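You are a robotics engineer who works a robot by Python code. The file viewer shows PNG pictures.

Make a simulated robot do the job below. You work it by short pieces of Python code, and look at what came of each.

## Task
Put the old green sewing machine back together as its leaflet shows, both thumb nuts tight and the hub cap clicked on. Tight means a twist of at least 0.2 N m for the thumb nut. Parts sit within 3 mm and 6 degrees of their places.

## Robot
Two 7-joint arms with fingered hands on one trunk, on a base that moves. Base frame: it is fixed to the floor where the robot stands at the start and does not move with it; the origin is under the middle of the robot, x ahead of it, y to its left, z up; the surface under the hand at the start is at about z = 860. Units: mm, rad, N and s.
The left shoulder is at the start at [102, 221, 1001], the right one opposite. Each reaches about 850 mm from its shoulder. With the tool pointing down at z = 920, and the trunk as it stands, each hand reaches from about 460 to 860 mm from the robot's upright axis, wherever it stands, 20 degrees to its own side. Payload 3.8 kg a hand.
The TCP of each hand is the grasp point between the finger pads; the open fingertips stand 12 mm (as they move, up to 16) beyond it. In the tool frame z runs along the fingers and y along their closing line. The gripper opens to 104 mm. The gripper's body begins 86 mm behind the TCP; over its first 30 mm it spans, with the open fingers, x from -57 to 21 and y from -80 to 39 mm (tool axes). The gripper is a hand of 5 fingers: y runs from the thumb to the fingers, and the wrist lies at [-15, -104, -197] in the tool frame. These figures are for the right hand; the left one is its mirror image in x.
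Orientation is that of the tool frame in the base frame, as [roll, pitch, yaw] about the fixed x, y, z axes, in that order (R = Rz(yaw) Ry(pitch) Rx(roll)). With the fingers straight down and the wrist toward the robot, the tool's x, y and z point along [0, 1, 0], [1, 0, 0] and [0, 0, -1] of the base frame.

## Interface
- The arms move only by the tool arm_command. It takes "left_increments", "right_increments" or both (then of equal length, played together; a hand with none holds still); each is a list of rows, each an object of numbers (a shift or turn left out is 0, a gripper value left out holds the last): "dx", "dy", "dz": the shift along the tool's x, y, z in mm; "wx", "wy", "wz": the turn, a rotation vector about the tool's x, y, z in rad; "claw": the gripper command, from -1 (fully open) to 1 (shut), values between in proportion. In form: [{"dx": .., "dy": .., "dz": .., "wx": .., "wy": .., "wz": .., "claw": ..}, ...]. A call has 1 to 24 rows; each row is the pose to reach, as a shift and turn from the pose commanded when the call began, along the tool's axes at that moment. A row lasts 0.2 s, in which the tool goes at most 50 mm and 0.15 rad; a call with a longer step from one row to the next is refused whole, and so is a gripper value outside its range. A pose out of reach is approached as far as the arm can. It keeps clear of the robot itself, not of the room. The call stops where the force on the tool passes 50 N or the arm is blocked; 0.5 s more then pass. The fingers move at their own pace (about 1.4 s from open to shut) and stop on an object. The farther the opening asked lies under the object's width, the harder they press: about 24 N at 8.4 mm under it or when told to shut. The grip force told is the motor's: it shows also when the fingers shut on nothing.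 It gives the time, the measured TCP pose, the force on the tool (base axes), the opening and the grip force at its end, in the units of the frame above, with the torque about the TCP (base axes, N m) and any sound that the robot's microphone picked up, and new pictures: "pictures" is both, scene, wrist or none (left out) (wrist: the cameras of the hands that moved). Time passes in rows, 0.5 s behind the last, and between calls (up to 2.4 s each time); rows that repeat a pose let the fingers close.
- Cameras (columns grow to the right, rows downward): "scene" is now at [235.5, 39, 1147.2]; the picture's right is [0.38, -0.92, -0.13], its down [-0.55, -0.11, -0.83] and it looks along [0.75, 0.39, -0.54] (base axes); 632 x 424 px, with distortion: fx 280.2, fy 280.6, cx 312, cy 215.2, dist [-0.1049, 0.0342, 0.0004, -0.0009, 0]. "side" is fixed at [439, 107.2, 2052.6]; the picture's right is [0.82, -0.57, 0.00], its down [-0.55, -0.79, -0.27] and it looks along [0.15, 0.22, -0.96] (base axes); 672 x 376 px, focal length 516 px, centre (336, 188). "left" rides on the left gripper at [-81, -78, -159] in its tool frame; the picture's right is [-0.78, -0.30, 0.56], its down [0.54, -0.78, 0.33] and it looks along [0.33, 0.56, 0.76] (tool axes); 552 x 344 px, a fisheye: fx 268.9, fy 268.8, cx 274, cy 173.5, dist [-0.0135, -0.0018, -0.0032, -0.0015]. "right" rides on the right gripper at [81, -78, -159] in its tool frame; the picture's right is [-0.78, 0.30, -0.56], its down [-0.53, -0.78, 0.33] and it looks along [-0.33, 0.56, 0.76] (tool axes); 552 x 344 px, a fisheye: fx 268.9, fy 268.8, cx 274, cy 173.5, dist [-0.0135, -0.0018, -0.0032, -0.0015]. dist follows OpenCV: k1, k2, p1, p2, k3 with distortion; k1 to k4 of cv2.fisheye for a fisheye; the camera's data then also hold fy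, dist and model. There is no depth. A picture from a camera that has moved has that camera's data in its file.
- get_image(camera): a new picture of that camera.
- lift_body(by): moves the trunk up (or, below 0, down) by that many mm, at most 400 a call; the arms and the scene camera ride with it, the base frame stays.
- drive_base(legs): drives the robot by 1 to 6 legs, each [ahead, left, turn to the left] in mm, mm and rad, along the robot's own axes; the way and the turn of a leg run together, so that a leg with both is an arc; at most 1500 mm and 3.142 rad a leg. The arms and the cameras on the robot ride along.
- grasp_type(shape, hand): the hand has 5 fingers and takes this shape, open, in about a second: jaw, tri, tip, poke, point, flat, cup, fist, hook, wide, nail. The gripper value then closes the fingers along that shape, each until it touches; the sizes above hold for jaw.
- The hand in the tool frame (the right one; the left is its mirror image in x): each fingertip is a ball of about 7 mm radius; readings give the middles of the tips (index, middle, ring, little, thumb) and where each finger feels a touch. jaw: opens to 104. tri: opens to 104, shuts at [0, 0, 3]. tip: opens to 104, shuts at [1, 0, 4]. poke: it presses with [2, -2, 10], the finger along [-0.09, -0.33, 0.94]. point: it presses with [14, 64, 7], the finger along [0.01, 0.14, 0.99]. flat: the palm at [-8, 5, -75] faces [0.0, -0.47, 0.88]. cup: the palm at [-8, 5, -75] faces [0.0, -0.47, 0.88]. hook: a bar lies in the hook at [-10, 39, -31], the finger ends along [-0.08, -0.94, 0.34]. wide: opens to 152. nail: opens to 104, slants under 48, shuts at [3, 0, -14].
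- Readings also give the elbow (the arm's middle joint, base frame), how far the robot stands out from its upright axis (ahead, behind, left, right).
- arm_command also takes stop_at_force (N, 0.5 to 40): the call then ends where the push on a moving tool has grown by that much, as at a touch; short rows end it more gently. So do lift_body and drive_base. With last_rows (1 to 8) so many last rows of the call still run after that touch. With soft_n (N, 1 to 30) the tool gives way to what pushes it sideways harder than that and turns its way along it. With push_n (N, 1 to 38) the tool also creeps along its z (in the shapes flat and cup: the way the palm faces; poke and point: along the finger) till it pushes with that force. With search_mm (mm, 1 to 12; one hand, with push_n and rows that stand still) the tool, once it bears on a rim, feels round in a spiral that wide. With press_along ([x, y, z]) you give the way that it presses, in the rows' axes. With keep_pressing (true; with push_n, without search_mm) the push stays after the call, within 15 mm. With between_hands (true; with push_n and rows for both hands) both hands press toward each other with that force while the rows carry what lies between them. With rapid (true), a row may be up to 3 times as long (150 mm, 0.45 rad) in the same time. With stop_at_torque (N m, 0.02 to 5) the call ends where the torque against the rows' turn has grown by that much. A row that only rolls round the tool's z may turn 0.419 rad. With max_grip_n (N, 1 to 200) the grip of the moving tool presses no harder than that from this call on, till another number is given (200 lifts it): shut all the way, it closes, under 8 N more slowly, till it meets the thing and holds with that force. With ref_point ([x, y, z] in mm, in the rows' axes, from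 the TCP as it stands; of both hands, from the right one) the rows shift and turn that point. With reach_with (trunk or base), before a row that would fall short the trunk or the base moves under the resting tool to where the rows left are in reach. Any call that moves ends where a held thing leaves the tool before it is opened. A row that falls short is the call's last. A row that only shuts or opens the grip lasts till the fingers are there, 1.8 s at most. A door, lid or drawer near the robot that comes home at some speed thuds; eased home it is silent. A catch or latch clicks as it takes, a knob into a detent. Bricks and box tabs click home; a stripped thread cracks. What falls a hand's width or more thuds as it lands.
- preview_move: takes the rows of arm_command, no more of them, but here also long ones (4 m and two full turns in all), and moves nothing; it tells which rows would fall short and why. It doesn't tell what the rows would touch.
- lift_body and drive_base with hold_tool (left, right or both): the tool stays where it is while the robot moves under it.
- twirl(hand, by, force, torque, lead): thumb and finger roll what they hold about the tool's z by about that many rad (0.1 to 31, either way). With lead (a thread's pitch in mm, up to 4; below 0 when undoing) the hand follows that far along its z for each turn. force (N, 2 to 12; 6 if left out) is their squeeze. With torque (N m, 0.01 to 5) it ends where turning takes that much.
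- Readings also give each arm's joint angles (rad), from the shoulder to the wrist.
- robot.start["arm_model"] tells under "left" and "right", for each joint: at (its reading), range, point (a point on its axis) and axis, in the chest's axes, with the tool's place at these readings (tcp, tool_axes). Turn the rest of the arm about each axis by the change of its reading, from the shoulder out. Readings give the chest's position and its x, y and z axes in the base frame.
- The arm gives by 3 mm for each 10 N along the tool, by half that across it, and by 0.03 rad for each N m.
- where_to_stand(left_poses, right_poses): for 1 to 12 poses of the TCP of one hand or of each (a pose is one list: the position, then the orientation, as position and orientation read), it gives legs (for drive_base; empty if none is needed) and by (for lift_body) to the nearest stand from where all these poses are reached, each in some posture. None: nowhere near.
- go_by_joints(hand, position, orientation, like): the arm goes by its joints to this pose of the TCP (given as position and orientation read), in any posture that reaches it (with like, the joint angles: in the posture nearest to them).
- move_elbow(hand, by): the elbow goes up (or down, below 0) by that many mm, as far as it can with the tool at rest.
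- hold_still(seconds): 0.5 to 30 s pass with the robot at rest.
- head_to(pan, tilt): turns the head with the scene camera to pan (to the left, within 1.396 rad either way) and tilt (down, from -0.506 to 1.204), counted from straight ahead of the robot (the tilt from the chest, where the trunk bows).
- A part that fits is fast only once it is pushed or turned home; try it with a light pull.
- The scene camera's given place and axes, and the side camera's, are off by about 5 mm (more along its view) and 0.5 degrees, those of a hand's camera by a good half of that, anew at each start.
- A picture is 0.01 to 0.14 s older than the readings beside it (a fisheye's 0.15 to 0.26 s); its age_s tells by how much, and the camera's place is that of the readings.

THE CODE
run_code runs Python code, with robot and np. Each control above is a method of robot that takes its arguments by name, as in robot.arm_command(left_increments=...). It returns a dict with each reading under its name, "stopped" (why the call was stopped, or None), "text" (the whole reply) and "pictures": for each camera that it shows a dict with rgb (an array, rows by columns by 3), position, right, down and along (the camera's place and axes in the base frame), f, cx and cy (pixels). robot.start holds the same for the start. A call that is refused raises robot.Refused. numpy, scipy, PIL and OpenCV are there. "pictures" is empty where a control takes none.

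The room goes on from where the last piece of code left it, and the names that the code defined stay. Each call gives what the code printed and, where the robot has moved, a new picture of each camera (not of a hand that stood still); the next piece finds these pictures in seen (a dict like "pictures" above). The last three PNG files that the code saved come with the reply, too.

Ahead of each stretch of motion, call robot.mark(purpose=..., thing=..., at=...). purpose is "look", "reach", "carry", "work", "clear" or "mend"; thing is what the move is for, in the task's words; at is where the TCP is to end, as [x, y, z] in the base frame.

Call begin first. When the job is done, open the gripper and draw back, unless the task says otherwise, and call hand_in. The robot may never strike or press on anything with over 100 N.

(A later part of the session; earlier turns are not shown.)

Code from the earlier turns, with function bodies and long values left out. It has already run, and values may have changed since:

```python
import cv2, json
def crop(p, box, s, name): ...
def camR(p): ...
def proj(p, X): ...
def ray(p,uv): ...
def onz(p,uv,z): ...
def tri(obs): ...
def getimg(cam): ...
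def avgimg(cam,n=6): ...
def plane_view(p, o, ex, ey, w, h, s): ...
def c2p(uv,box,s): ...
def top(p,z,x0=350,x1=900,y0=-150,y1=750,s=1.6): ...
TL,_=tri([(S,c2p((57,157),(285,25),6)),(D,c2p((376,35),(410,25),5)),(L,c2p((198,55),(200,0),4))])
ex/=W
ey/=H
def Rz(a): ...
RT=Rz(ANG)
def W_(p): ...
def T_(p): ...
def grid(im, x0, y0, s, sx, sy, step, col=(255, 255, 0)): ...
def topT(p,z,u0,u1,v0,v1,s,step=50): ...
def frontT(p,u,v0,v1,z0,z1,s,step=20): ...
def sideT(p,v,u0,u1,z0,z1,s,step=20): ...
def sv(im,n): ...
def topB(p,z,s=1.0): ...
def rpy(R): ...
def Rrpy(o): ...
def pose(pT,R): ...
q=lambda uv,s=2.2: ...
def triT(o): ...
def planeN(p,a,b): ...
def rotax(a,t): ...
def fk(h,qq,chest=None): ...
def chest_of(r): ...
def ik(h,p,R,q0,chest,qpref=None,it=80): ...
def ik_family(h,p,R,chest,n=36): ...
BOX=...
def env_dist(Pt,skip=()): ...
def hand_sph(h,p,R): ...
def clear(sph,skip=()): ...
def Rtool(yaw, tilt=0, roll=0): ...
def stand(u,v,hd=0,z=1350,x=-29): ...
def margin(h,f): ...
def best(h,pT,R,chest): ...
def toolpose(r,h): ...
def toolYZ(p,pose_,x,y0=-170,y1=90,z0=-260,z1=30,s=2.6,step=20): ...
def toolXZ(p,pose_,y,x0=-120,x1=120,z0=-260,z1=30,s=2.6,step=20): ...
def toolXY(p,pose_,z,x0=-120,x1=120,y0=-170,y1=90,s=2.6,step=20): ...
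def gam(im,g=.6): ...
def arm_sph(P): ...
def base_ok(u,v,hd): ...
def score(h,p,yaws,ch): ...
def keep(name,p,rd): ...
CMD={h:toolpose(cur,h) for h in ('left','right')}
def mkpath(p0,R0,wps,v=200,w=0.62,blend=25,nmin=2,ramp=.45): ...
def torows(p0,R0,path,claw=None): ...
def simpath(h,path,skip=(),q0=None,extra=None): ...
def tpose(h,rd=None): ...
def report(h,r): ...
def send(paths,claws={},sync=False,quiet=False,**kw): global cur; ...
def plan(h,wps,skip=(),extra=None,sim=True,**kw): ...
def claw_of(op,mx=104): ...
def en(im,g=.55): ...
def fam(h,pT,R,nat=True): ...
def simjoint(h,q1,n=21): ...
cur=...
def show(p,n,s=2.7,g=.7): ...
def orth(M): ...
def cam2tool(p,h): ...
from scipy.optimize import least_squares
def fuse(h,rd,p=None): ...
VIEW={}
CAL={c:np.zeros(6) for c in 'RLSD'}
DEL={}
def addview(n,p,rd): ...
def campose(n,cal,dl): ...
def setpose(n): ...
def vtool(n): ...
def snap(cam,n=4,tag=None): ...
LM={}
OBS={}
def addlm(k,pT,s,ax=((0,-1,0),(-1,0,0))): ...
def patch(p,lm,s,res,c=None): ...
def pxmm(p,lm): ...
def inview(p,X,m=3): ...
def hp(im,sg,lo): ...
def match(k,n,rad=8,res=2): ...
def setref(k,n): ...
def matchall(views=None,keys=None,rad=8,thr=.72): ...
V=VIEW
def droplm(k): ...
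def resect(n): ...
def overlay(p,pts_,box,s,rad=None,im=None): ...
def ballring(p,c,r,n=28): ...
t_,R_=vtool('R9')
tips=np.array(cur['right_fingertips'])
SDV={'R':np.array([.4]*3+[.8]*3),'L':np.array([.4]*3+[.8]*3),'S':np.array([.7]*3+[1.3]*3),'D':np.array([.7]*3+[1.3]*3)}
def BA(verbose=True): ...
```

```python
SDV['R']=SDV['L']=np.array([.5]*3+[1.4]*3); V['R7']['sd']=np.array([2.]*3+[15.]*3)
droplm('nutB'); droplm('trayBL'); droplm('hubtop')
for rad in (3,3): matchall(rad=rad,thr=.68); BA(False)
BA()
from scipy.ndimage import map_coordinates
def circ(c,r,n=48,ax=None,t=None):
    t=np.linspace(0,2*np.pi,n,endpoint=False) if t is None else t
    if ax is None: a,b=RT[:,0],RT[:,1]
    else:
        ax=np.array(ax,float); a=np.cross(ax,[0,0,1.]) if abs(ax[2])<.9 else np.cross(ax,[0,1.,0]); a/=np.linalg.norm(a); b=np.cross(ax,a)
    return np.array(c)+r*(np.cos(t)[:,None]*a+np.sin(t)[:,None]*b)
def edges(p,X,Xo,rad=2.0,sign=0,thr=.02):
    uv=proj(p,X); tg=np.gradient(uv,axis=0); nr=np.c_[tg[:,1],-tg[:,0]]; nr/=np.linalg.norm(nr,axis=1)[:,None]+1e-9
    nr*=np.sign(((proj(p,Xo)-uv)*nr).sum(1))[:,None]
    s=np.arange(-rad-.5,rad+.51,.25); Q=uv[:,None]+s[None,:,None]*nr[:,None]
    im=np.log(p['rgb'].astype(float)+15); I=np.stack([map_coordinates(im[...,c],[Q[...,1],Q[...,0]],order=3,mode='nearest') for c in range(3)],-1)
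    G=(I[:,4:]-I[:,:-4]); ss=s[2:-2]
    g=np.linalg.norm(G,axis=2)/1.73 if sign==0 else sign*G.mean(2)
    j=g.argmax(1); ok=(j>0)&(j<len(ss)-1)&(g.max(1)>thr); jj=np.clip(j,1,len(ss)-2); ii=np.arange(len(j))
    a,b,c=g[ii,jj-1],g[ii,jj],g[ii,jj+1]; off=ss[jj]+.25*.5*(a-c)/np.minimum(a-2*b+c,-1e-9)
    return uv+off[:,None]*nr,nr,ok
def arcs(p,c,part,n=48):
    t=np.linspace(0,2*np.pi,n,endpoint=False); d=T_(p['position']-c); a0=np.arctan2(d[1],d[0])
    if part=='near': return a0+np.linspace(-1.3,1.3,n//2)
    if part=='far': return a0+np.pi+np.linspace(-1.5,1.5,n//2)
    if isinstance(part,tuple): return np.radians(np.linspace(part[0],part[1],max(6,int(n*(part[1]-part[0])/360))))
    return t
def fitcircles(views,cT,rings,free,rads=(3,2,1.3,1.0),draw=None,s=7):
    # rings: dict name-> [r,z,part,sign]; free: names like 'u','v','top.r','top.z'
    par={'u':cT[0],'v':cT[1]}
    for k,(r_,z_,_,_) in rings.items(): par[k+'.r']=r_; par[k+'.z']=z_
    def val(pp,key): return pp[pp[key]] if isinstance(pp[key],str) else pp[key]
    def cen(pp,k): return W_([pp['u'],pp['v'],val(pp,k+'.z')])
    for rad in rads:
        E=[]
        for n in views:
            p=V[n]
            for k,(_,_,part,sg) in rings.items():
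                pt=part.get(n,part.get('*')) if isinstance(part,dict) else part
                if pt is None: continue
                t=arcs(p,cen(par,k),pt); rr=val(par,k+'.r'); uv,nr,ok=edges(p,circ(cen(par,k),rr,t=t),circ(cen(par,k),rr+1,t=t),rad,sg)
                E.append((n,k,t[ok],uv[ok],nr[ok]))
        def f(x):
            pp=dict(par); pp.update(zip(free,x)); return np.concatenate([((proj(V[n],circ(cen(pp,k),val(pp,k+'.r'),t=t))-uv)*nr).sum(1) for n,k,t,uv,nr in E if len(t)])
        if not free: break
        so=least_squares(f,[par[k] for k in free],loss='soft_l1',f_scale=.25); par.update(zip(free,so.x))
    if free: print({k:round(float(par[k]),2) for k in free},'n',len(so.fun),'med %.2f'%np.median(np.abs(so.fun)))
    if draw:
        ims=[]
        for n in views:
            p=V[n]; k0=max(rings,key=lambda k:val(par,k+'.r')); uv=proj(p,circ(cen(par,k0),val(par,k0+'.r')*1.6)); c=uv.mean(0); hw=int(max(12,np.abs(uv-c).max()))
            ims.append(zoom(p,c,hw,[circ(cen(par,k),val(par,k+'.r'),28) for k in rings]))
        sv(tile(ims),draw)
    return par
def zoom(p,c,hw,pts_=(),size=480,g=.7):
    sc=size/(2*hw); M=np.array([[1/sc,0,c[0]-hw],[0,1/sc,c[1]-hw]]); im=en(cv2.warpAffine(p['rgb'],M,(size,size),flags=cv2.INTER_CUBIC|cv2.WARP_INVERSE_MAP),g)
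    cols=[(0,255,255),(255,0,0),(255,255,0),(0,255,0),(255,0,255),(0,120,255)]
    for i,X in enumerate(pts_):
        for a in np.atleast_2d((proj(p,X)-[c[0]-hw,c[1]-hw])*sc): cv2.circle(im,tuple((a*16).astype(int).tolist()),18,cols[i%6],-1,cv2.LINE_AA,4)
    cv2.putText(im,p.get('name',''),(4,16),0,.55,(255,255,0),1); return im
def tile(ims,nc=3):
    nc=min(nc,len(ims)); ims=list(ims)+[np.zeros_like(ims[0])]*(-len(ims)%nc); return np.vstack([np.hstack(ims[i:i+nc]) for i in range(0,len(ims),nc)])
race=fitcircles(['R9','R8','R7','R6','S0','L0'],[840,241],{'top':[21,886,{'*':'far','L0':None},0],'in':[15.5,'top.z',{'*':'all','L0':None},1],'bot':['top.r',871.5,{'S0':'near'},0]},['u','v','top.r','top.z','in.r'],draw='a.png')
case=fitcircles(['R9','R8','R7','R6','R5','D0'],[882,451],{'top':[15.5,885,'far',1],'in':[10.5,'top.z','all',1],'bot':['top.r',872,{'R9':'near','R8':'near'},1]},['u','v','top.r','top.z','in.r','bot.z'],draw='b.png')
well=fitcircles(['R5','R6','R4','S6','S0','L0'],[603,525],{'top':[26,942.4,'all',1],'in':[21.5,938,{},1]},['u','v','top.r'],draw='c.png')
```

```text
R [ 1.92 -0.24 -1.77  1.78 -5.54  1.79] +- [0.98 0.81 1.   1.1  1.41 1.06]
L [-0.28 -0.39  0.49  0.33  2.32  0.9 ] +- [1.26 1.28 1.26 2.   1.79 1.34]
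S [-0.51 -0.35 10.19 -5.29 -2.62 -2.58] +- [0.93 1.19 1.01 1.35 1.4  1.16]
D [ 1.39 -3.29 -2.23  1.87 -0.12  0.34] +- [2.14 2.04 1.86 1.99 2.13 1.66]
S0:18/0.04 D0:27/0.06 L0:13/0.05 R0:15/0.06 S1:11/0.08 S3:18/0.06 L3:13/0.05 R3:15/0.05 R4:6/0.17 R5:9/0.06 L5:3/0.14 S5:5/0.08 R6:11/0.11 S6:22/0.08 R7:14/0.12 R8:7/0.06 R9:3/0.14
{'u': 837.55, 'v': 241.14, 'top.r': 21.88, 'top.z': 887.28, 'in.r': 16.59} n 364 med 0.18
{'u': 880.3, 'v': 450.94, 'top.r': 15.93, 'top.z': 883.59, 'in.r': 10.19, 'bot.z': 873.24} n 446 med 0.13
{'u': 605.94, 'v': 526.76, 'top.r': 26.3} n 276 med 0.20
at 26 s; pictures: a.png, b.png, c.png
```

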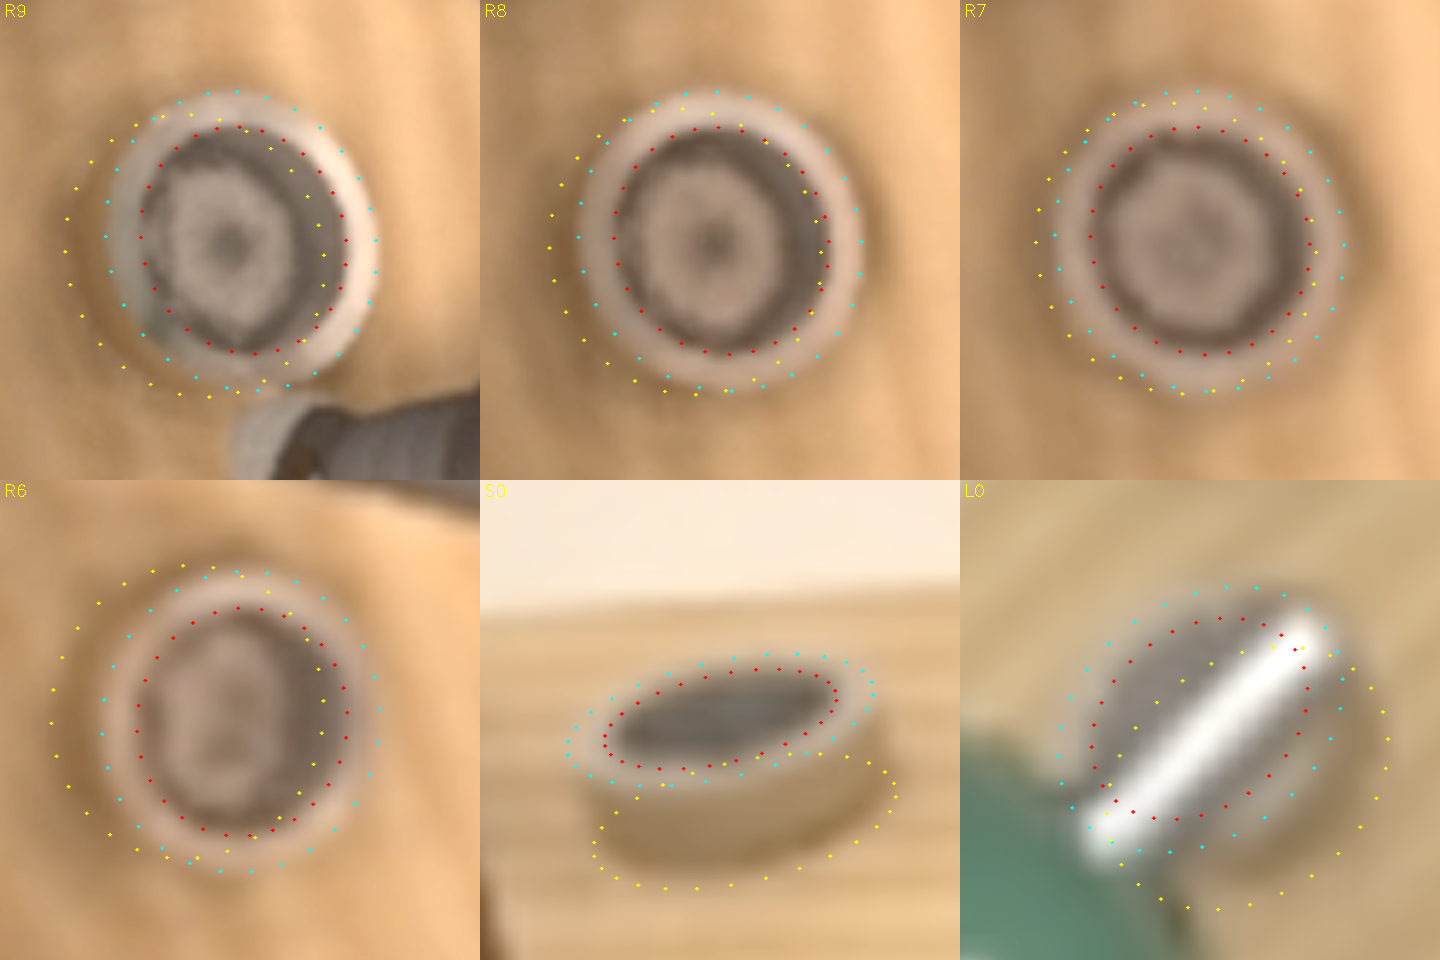

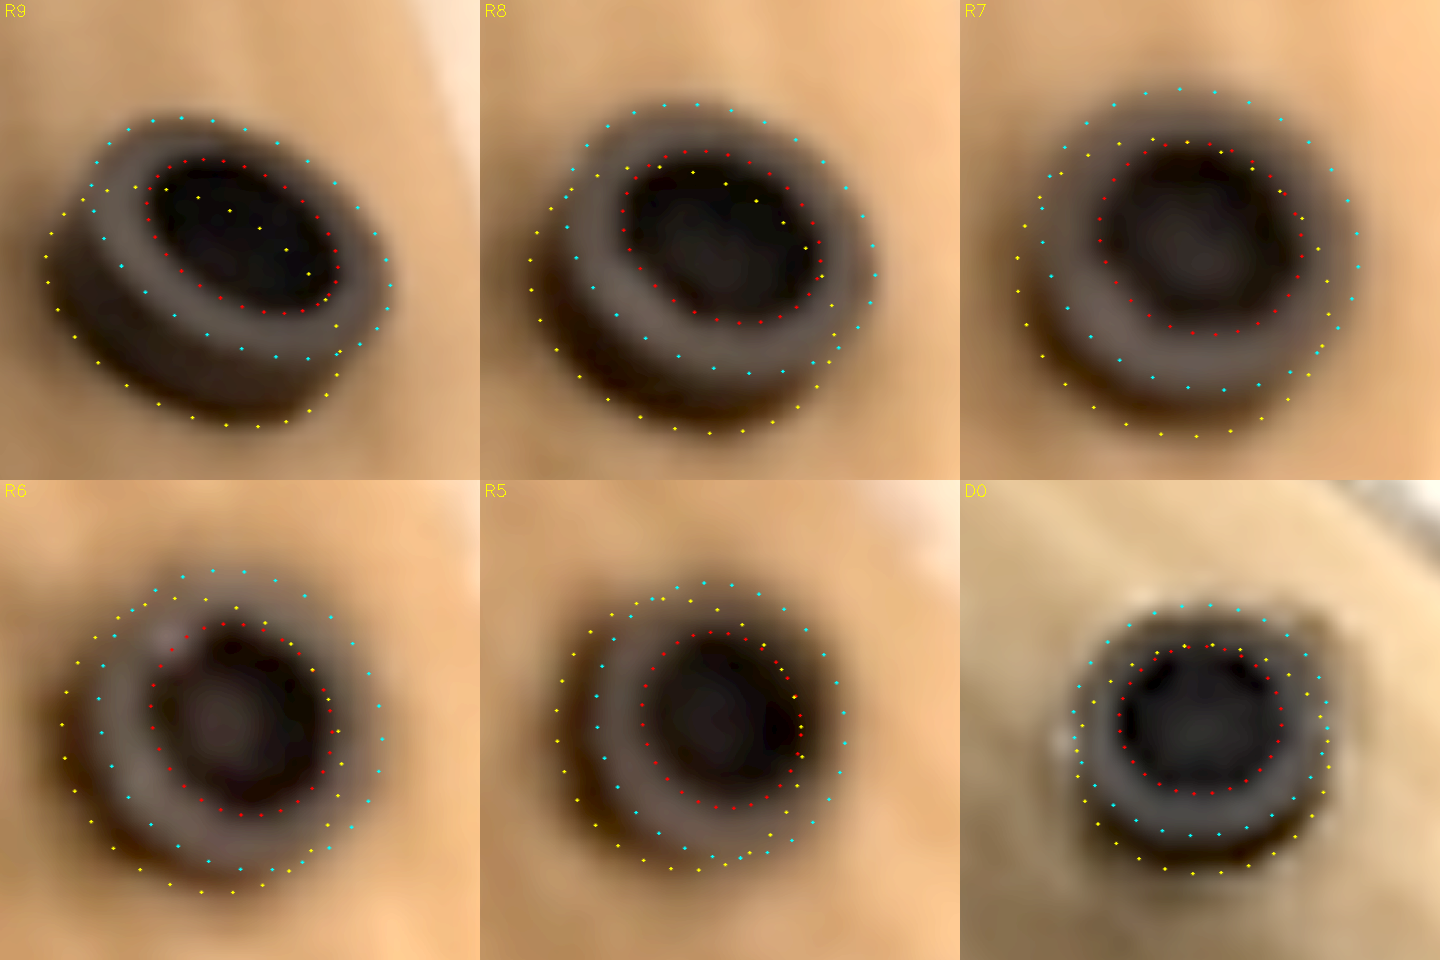

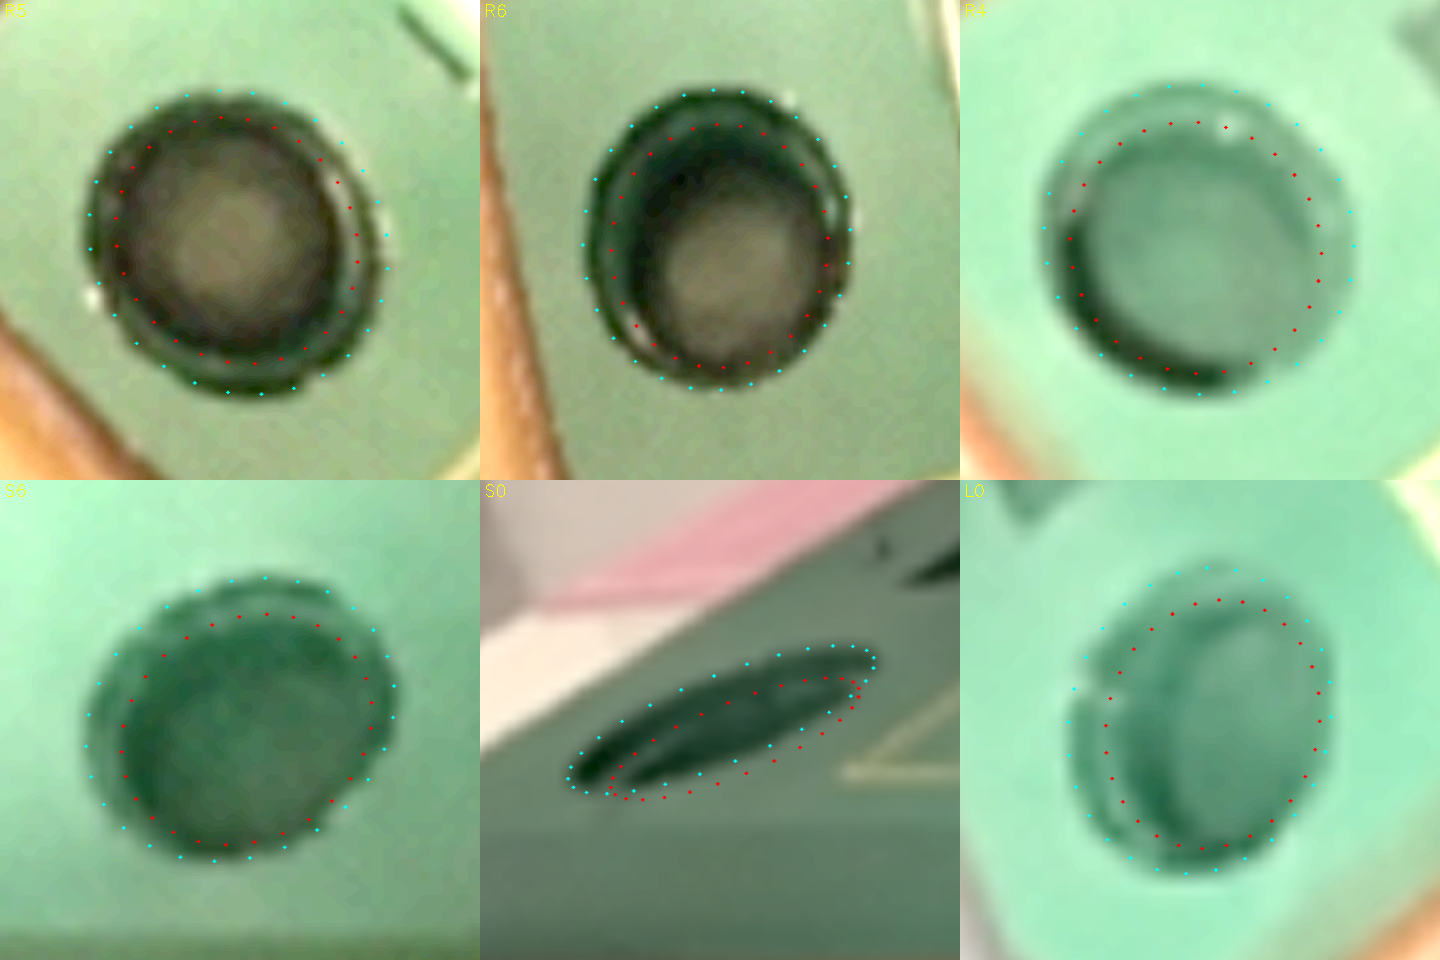

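```python
def boxpts(lo,hi,n=12):
    lo,hi=np.array(lo,float),np.array(hi,float); o=[]
    for ax in range(3):
        for a in (0,1):
            for b in (0,1):
                for t in np.linspace(0,1,n):
                    w=np.insert(np.array([a,b],float),ax,t); o.append(lo+(hi-lo)*w)
    return W_(np.array(o))
sv(np.hstack([en(topT(V['R5'],1106,630,720,480,580,5,10)),en(topT(V['R6'],1106,630,720,480,580,5,10)),en(topT(V['R7'],1106,630,720,480,580,5,10))]),'a.png')
hb=boxpts([648,500,1008],[704,556,1106])
sv(tile([zoom(V[n],proj(V[n],W_([676,528,1035])),hw,[hb]) for n,hw in [('S0',55),('S6',45),('L5',60),('S1',45),('R4',70),('S5',50)]]),'b.png')
S6b=snap('scene',3)
sv(np.hstack([gam(toolYZ(V['R9'],vtool('R9'),9,-90,90,-130,30,4,10)),gam(toolYZ(V['S6'],vtool('R6'),9,-90,90,-130,30,4,10))]),'c.png')
```

```text
view S10
at 26 s; pictures: a.png, b.png, c.png
```

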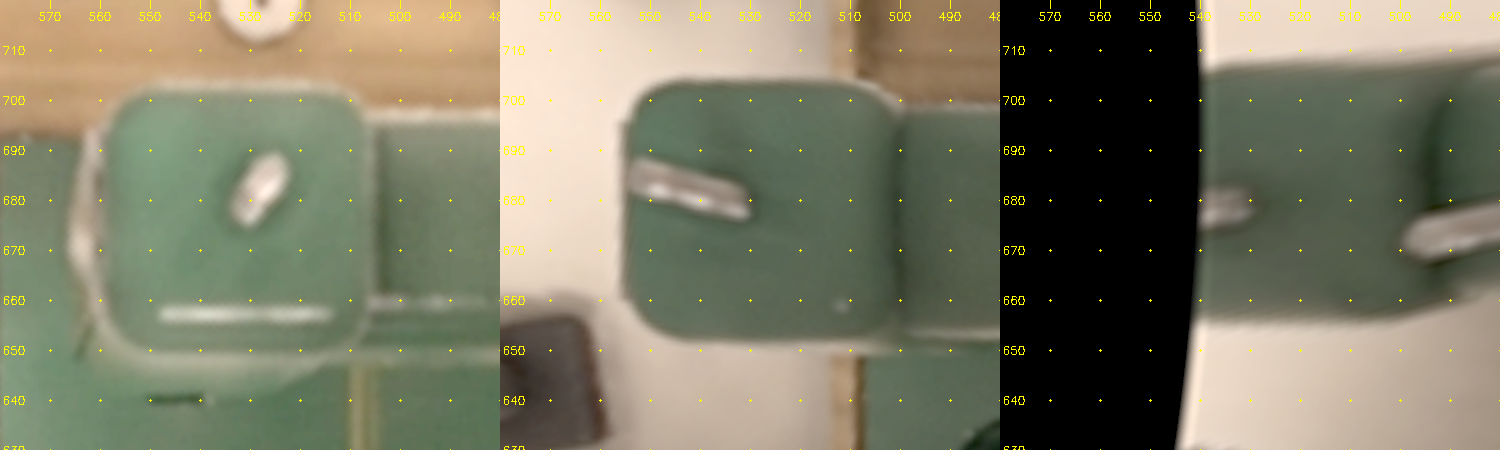

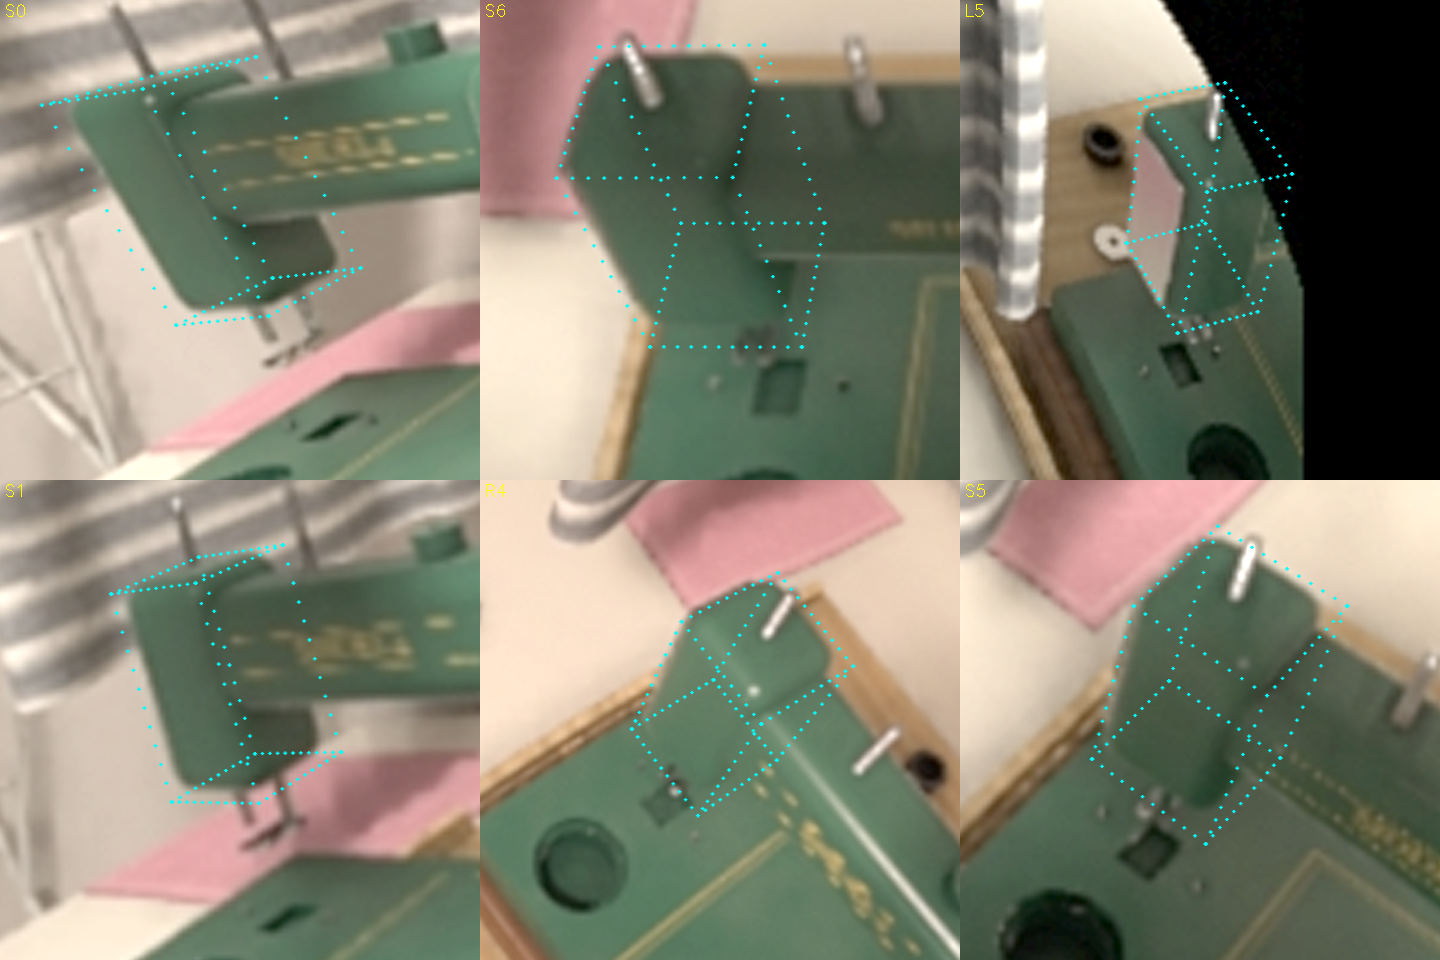

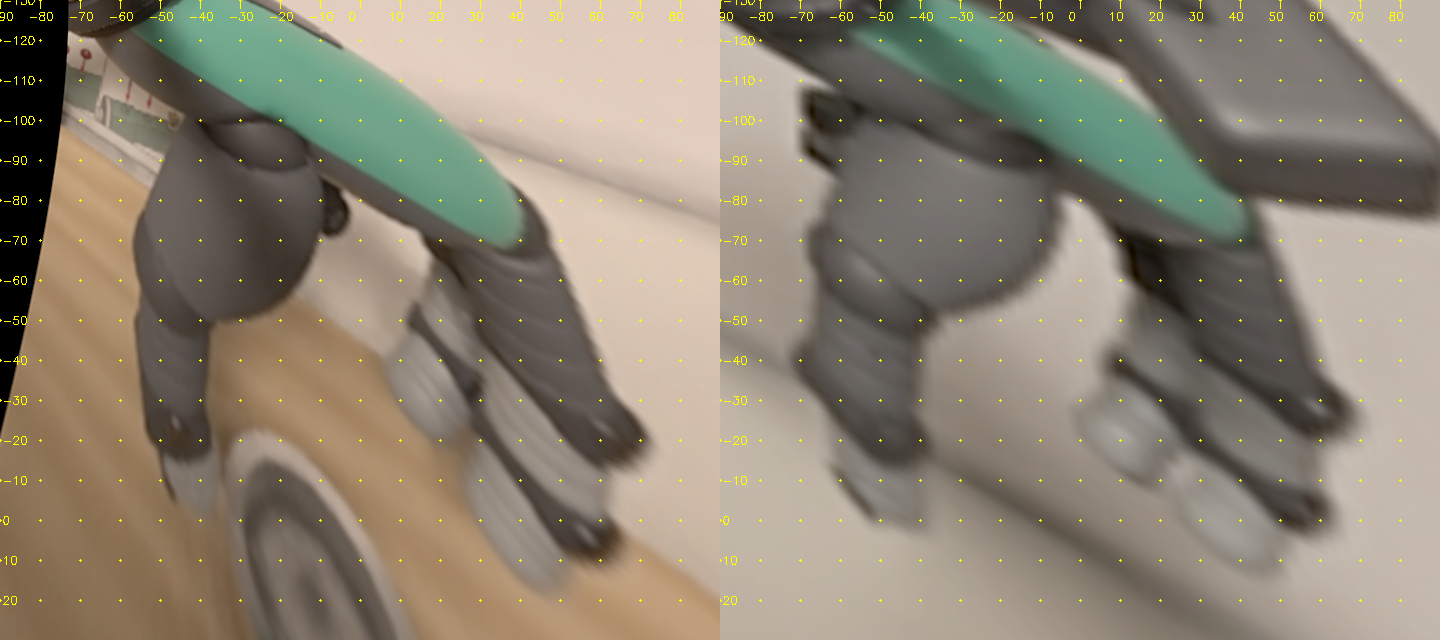

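```python
BOX['head']=([651,501,1010],[705,560,1106]); BOX['arm']=([654,360,1043],[702,505,1097]); BOX['stud1']=([675,528,1100],[681,534,1137]); BOX['stud2']=([675,459,1095],[681,465,1136])
BOX['table']=([492,-900,820],[1140,900,872])
def offs(h,views):
    for n in views: print(n,T_(vtool(n)[0]),(RT.T@vtool(n)[1])[:2,2]*1000)
offs('right',['R8','R9'])
OFF={'right':np.array([.5,0,.7]),'left':np.zeros(3)}
def tcp_for(pT,R,pt): return np.array(pT,float)-T_(R@np.array(pt,float))
Rg=Rtool(50); tg=tcp_for([race['u'],race['v'],886.2],Rg,[0.1,-0.6,3.7])+OFF['right']; print(tg)
path=plan('right',[(tg+[0,0,20],Rg),(tg,Rg)],v=70,blend=10)
r=send({'right':path})
r=send({'right':[CMD['right']]*2},{'right':1.0},max_grip_n=12)
print(r['text'])
RG=snap('right',3)
t_,R_=vtool(RG['name']); tips=np.array(cur['right_fingertips'])
sv(zoom(RG,proj(RG,t_),70,[ballring(RG,t_+R_@tips[i],7) for i in (0,1,4)]+[circ(W_([race['u'],race['v'],race['top.z']]),rr) for rr in (21.7,16.5)],900),'a.png')
```

```text
R8 [ 840.95  243.13 1009.6 ] [-1.77  2.26]
R9 [840.23 243.28 924.47] [-2.16  1.75]
[838.51 241.53 890.6 ]
 sim right rows 5 ik True hand (16.3, 'shaft', 25, 2) arm (113.0, 'shaft', 11, 4) jmargin 0.93 elbow [ 548.  -39. 1217.] q [ 0.59  1.04 -1.03  1.51  1.24 -0.57 -0.18]
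 preview: every row is in reach
right t=27.7 T [840.14 239.34 889.8 ] yaw 49.8 z [-0.  0. -1.] F [-1.2   0.58  0.2 ] Tq [-0.02 -0.02 -0.01] open 61.5 grip 0.1 stop: None | cmd-meas [-1.63  2.19  0.8 ] 0.21
    {"right joints allow a turn about the tool's z of": [0.0, -1.571]}
right t=29.4 T [838.29 241.1  889.1 ] yaw 49.8 z [-0.  0. -1.] F [ 0.08 -0.12  0.8 ] Tq [ 0.01 -0.02  0.01] open 36.2 grip 12.2 stop: None | cmd-meas [0.22 0.44 1.5 ] 0.21
    {'left_mean force': [-0.1, 0.13, 0.03], 'right_mean force': [0.01, -0.1, 0.09], 'right_touch': [[7.8, 20.5, 4.2], [-7.2, 19.1, 4.2], None, None, [0.5, -22.2, 3.4]], "right joints allow a turn about the tool's z of": [0.0, -1.571]}
clock: 29.4
left_position: [222.7, 979.3, 1288.0]
left_orientation: [3.141, 0.002, 2.146]
left_wrist_force: [-0.9, 0.3, 0.2]
left_mean force: [-0.1, 0.13, 0.03]
left_torque: [-0.02, 0.03, 0.01]
left_opening: 104.1
left_finger_force: 0.0
left_shape: nail
left_fingertips: [[-0.1, 58.6, 1.4], [9.0, -4.4, -47.4], [23.7, -7.0, -54.8], [35.6, -8.7, -61.8], [-0.1, -59.8, 1.5]]
left_joint angles: [0.182, 0.963, 0.754, 2.079, 1.166, -1.981, 0.061]
left_elbow: [-12.5, 834.0, 1203.5]
right_position: [764.0, 420.9, 889.1]
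right_orientation: [-3.141, -0.002, 2.664]
right_wrist_force: [0.1, -0.1, 0.8]
right_mean force: [0.01, -0.1, 0.09]
right_torque: [0.01, -0.02, 0.01]
right_opening: 36.2
right_finger_force: 12.2
right_shape: tri
right_fingertips: [[9.0, 24.1, 3.7], [-9.1, 22.9, 4.3], [-25.2, -7.3, -59.0], [-35.9, -8.6, -65.2], [-0.3, -27.3, 3.4]]
right_touch: [[7.8, 20.5, 4.2], [-7.2, 19.1, 4.2], -, -, [0.5, -22.2, 3.4]]
right_joint angles: [0.588, 1.044, -1.028, 1.51, 1.25, -0.565, -0.183]
right_elbow: [538.6, 86.4, 1218.5]
right joints allow a turn about the tool's z of: [0.0, -1.571]
trunk travel left (down, up): [-420.0, 37.0]
robot x, y, heading: [194.1, 403.5, 0.571]
stands out: [548.0, 356.0, 537.0, 532.0]
chest position: [170.2, 390.5, 1349.0]
chest axes: [[0.8397, 0.5431, -0.0047], [-0.5431, 0.8397, 0.0], [0.004, 0.0025, 1.0]]
head pan, tilt: [-0.351, 0.948]
view R11
at 29 s; pictures: scene, right, side, a.png
```

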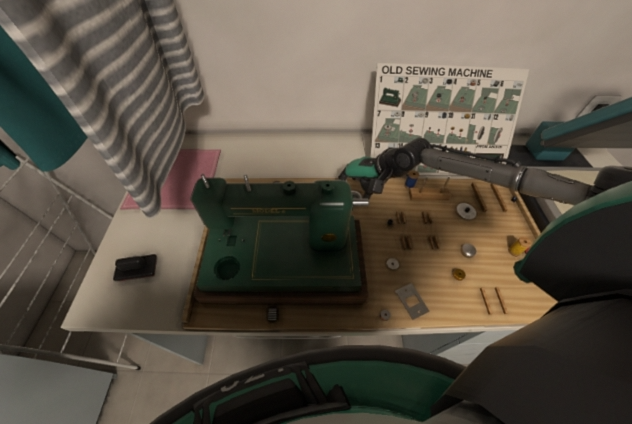

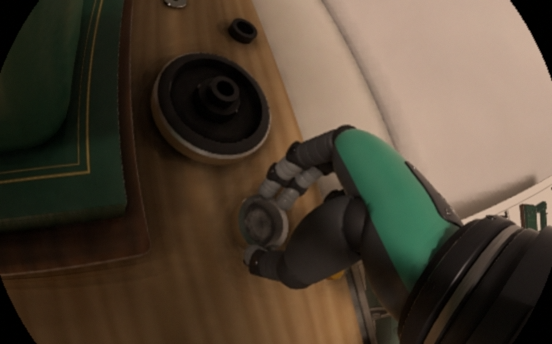

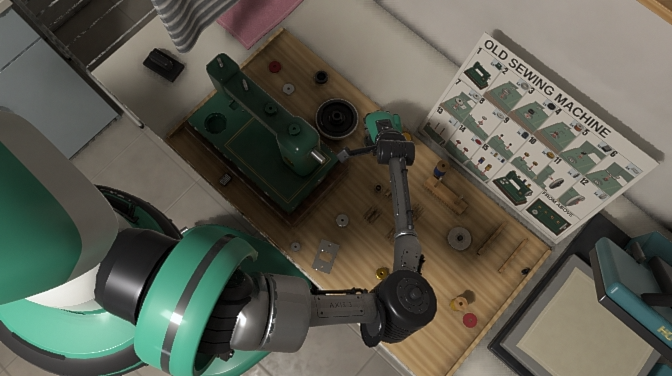

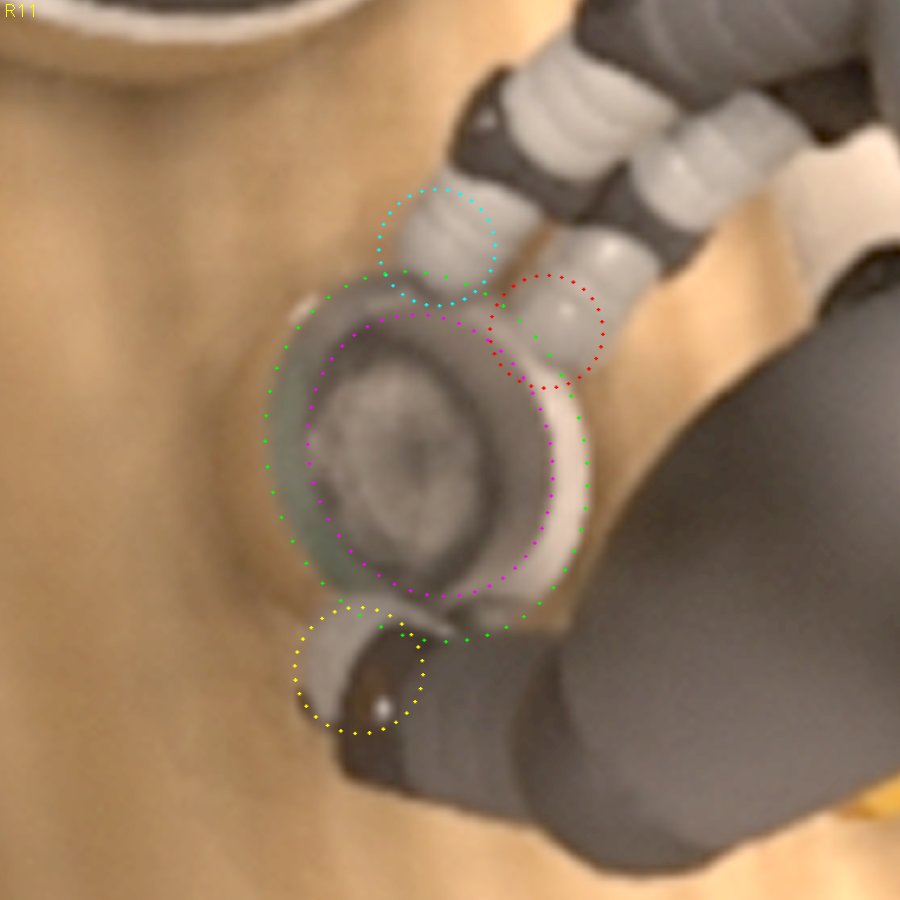

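```python
def held(view,c0,r0,z0,rings,free,draw=None,hw=None):
    # fit circles fixed in the tool frame (axis = tool z) from one picture; rings: name->[r,dz,(a0,a1) deg in tool xy,sign]
    p=V[view]; t_,R_=vtool(view); par={'x':c0[0],'y':c0[1],'z':z0}
    for k,v in rings.items(): par[k+'.r']=v[0]
    def C(pp,k,t,dr=0): rr=pp[k+'.r']+dr; return t_+np.c_[pp['x']+rr*np.cos(t),pp['y']+rr*np.sin(t),np.full(len(t),pp['z']+rings[k][1])]@R_.T
    for rad in (3,2,1.3,1.):
        E=[]
        for k,(_,_,arcl,sg) in rings.items():
            for a0,a1 in arcl:
                t=np.radians(np.linspace(a0,a1,max(5,int(abs(a1-a0)/5)))); uv,nr,ok=edges(p,C(par,k,t),C(par,k,t,1),rad,sg); E.append((k,t[ok],uv[ok],nr[ok]))
        def f(x):
            pp=dict(par); pp.update(zip(free,x)); return np.concatenate([((proj(p,C(pp,k,t))-uv)*nr).sum(1) for k,t,uv,nr in E if len(t)])
        so=least_squares(f,[par[k] for k in free],loss='soft_l1',f_scale=.25); par.update(zip(free,so.x))
    print('held',{k:round(float(par[k]),2) for k in free},'n',len(so.fun),'med %.2f'%np.median(np.abs(so.fun)))
    if draw:
        tt=np.linspace(0,2*np.pi,36,endpoint=False); c=proj(p,t_+R_@[par['x'],par['y'],par['z']]); sv(zoom(p,c,hw or 2.6*r0+8,[C(par,k,tt) for k in rings],700),draw)
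    return par
matchall([RG['name']],rad=4); BA(False); t_,R_=vtool(RG['name']); print(T_(t_),'race in tool',R_.T@(W_([race['u'],race['v'],race['top.z']])-t_))
hr=held(RG['name'],(0,-.5),21.8,2.0,{'out':[21.8,0,[(-55,45),(140,215)],0],'in':[16.5,0,[(-60,50),(140,230)],1]},['x','y'],'a.png')
Rw=Rtool(0)
HELD=[[0,0,10,12],[15,0,10,9],[-15,0,10,9]]
pathR=plan('right',[([838,241,930],Rtool(50)),([825,245,1120],Rtool(45)),([760,310,1180],Rtool(35)),([620,440,1180],Rtool(15)),([572,515,1090],Rtool(3)),([572,527,1010],Rw)],extra=HELD,v=230,blend=70)
pathL=plan('left',[([510,770,1010],Rtool(-20))],v=110,w=.3)
```

```text
[838.01 240.98 889.37] race in tool [ 0.45 -0.18  2.09]
held {'x': 0.66, 'y': 0.22} n 63 med 0.23
 sim right rows 19 ik True hand (6.4, 'table', 28, 0) arm (80.7, 'pillar', 4, 18) jmargin 0.01 elbow [ 619.  220. 1218.] q [ 1.12  0.17 -1.66  1.93  0.52 -1.9   2.03]
 preview: every row is in reach
 sim left rows 17 ik True hand (78.9, 'shirt', 12, 16) arm (210.8, 'shirt', 11, 16) jmargin 0.03 elbow [ 133.  693. 1098.] q [-0.23  0.5   0.36  2.12  1.01 -1.48 -0.65]
 preview: every row is in reach
at 29 s; pictures: scene, side, a.png
```

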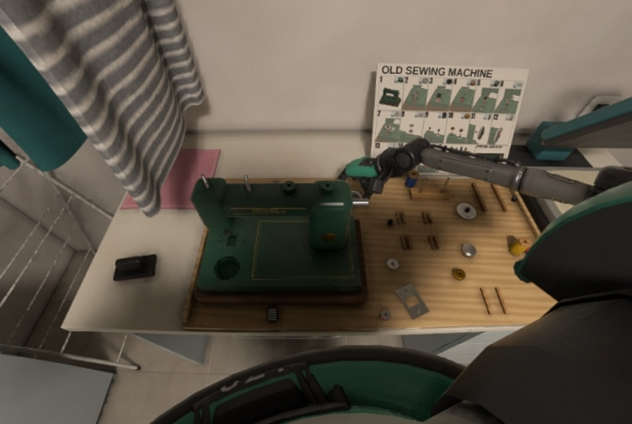

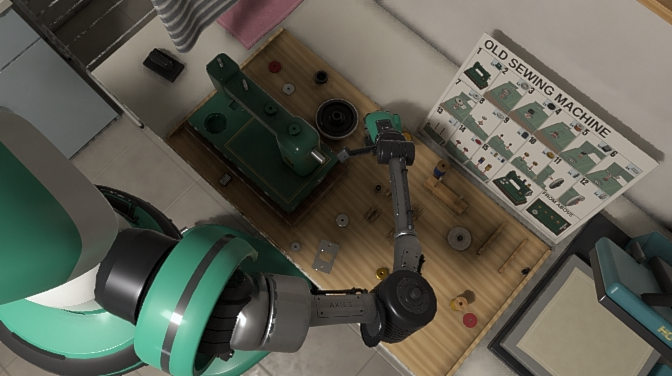

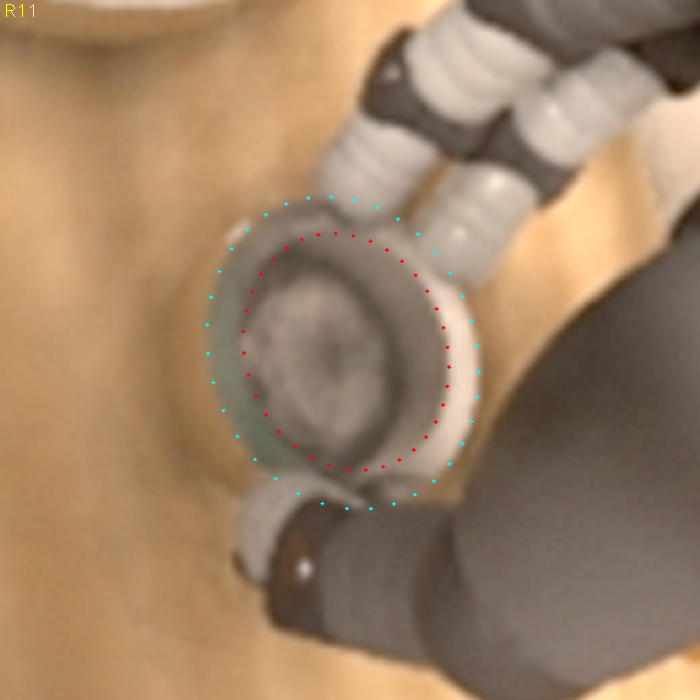

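```python
robot.mark(purpose='carry',thing='hook race into the well of the bed',at=list(W_([606,527,953])))
r=send({'right':pathR,'left':pathL},{'left':claw_of(30)})
print(r['right_joint angles'],T_(r['right_elbow']),r['right_fingertips'],r.get('right_touch'),r['left_fingertips'])
RA=snap('right',4); LA=snap('left',4); SA=snap('scene',3)
show(RA,'a.png',g=.6); show(LA,'b.png',g=.6)
```

```text
right t=33.9 T [ 572.4   525.91 1010.6 ] yaw 0.2 z [ 0.  0. -1.] F [0.62 0.47 0.  ] Tq [-0.01  0.01 -0.03] open 12.1 grip 0.1 stop: stopped in row 19 (right hand): the held thing left the tool; the commanded pose is now the measured one | cmd-meas [-0.4   1.09 -0.6 ] 0.28
    {"left joints allow a turn about the tool's z of": [2.967, -2.443], "right joints allow a turn about the tool's z of": [1.047, -1.745], 'stopped in row 19 (right hand)': 'the held thing left the tool; the commanded pose is now the measured one'}
left t=33.9 T [ 510.33  773.94 1009.6 ] yaw -19.9 z [-0.    0.01 -1.  ] F [-0.15  0.24  0.1 ] Tq [ 0.02  0.02 -0.01] open 29.1 grip 0.1 stop: stopped in row 19 (right hand): the held thing left the tool; the commanded pose is now the measured one | cmd-meas [-0.33 -3.94  0.4 ] 0.38
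    {"left joints allow a turn about the tool's z of": [2.967, -2.443], "right joints allow a turn about the tool's z of": [1.047, -1.745], 'stopped in row 19 (right hand)': 'the held thing left the tool; the commanded pose is now the measured one'}
[1.398, 0.124, -1.866, 1.937, 0.775, -1.749, 2.234] [ 638.43  240.27 1291.  ] [[9.2, 14.5, 4.5], [-9.5, 12.2, 4.0], [-24.9, -6.6, -55.2], [-36.4, -7.8, -62.4], [-0.1, -14.5, 3.2]] None [[-2.8, 22.1, -12.7], [9.0, -4.4, -47.4], [23.7, -7.0, -54.8], [37.1, -8.0, -61.7], [-1.7, -23.1, -14.7]]
view R12
view L13
view S14
at 34 s; pictures: scene, right, left, side, a.png, b.png
```

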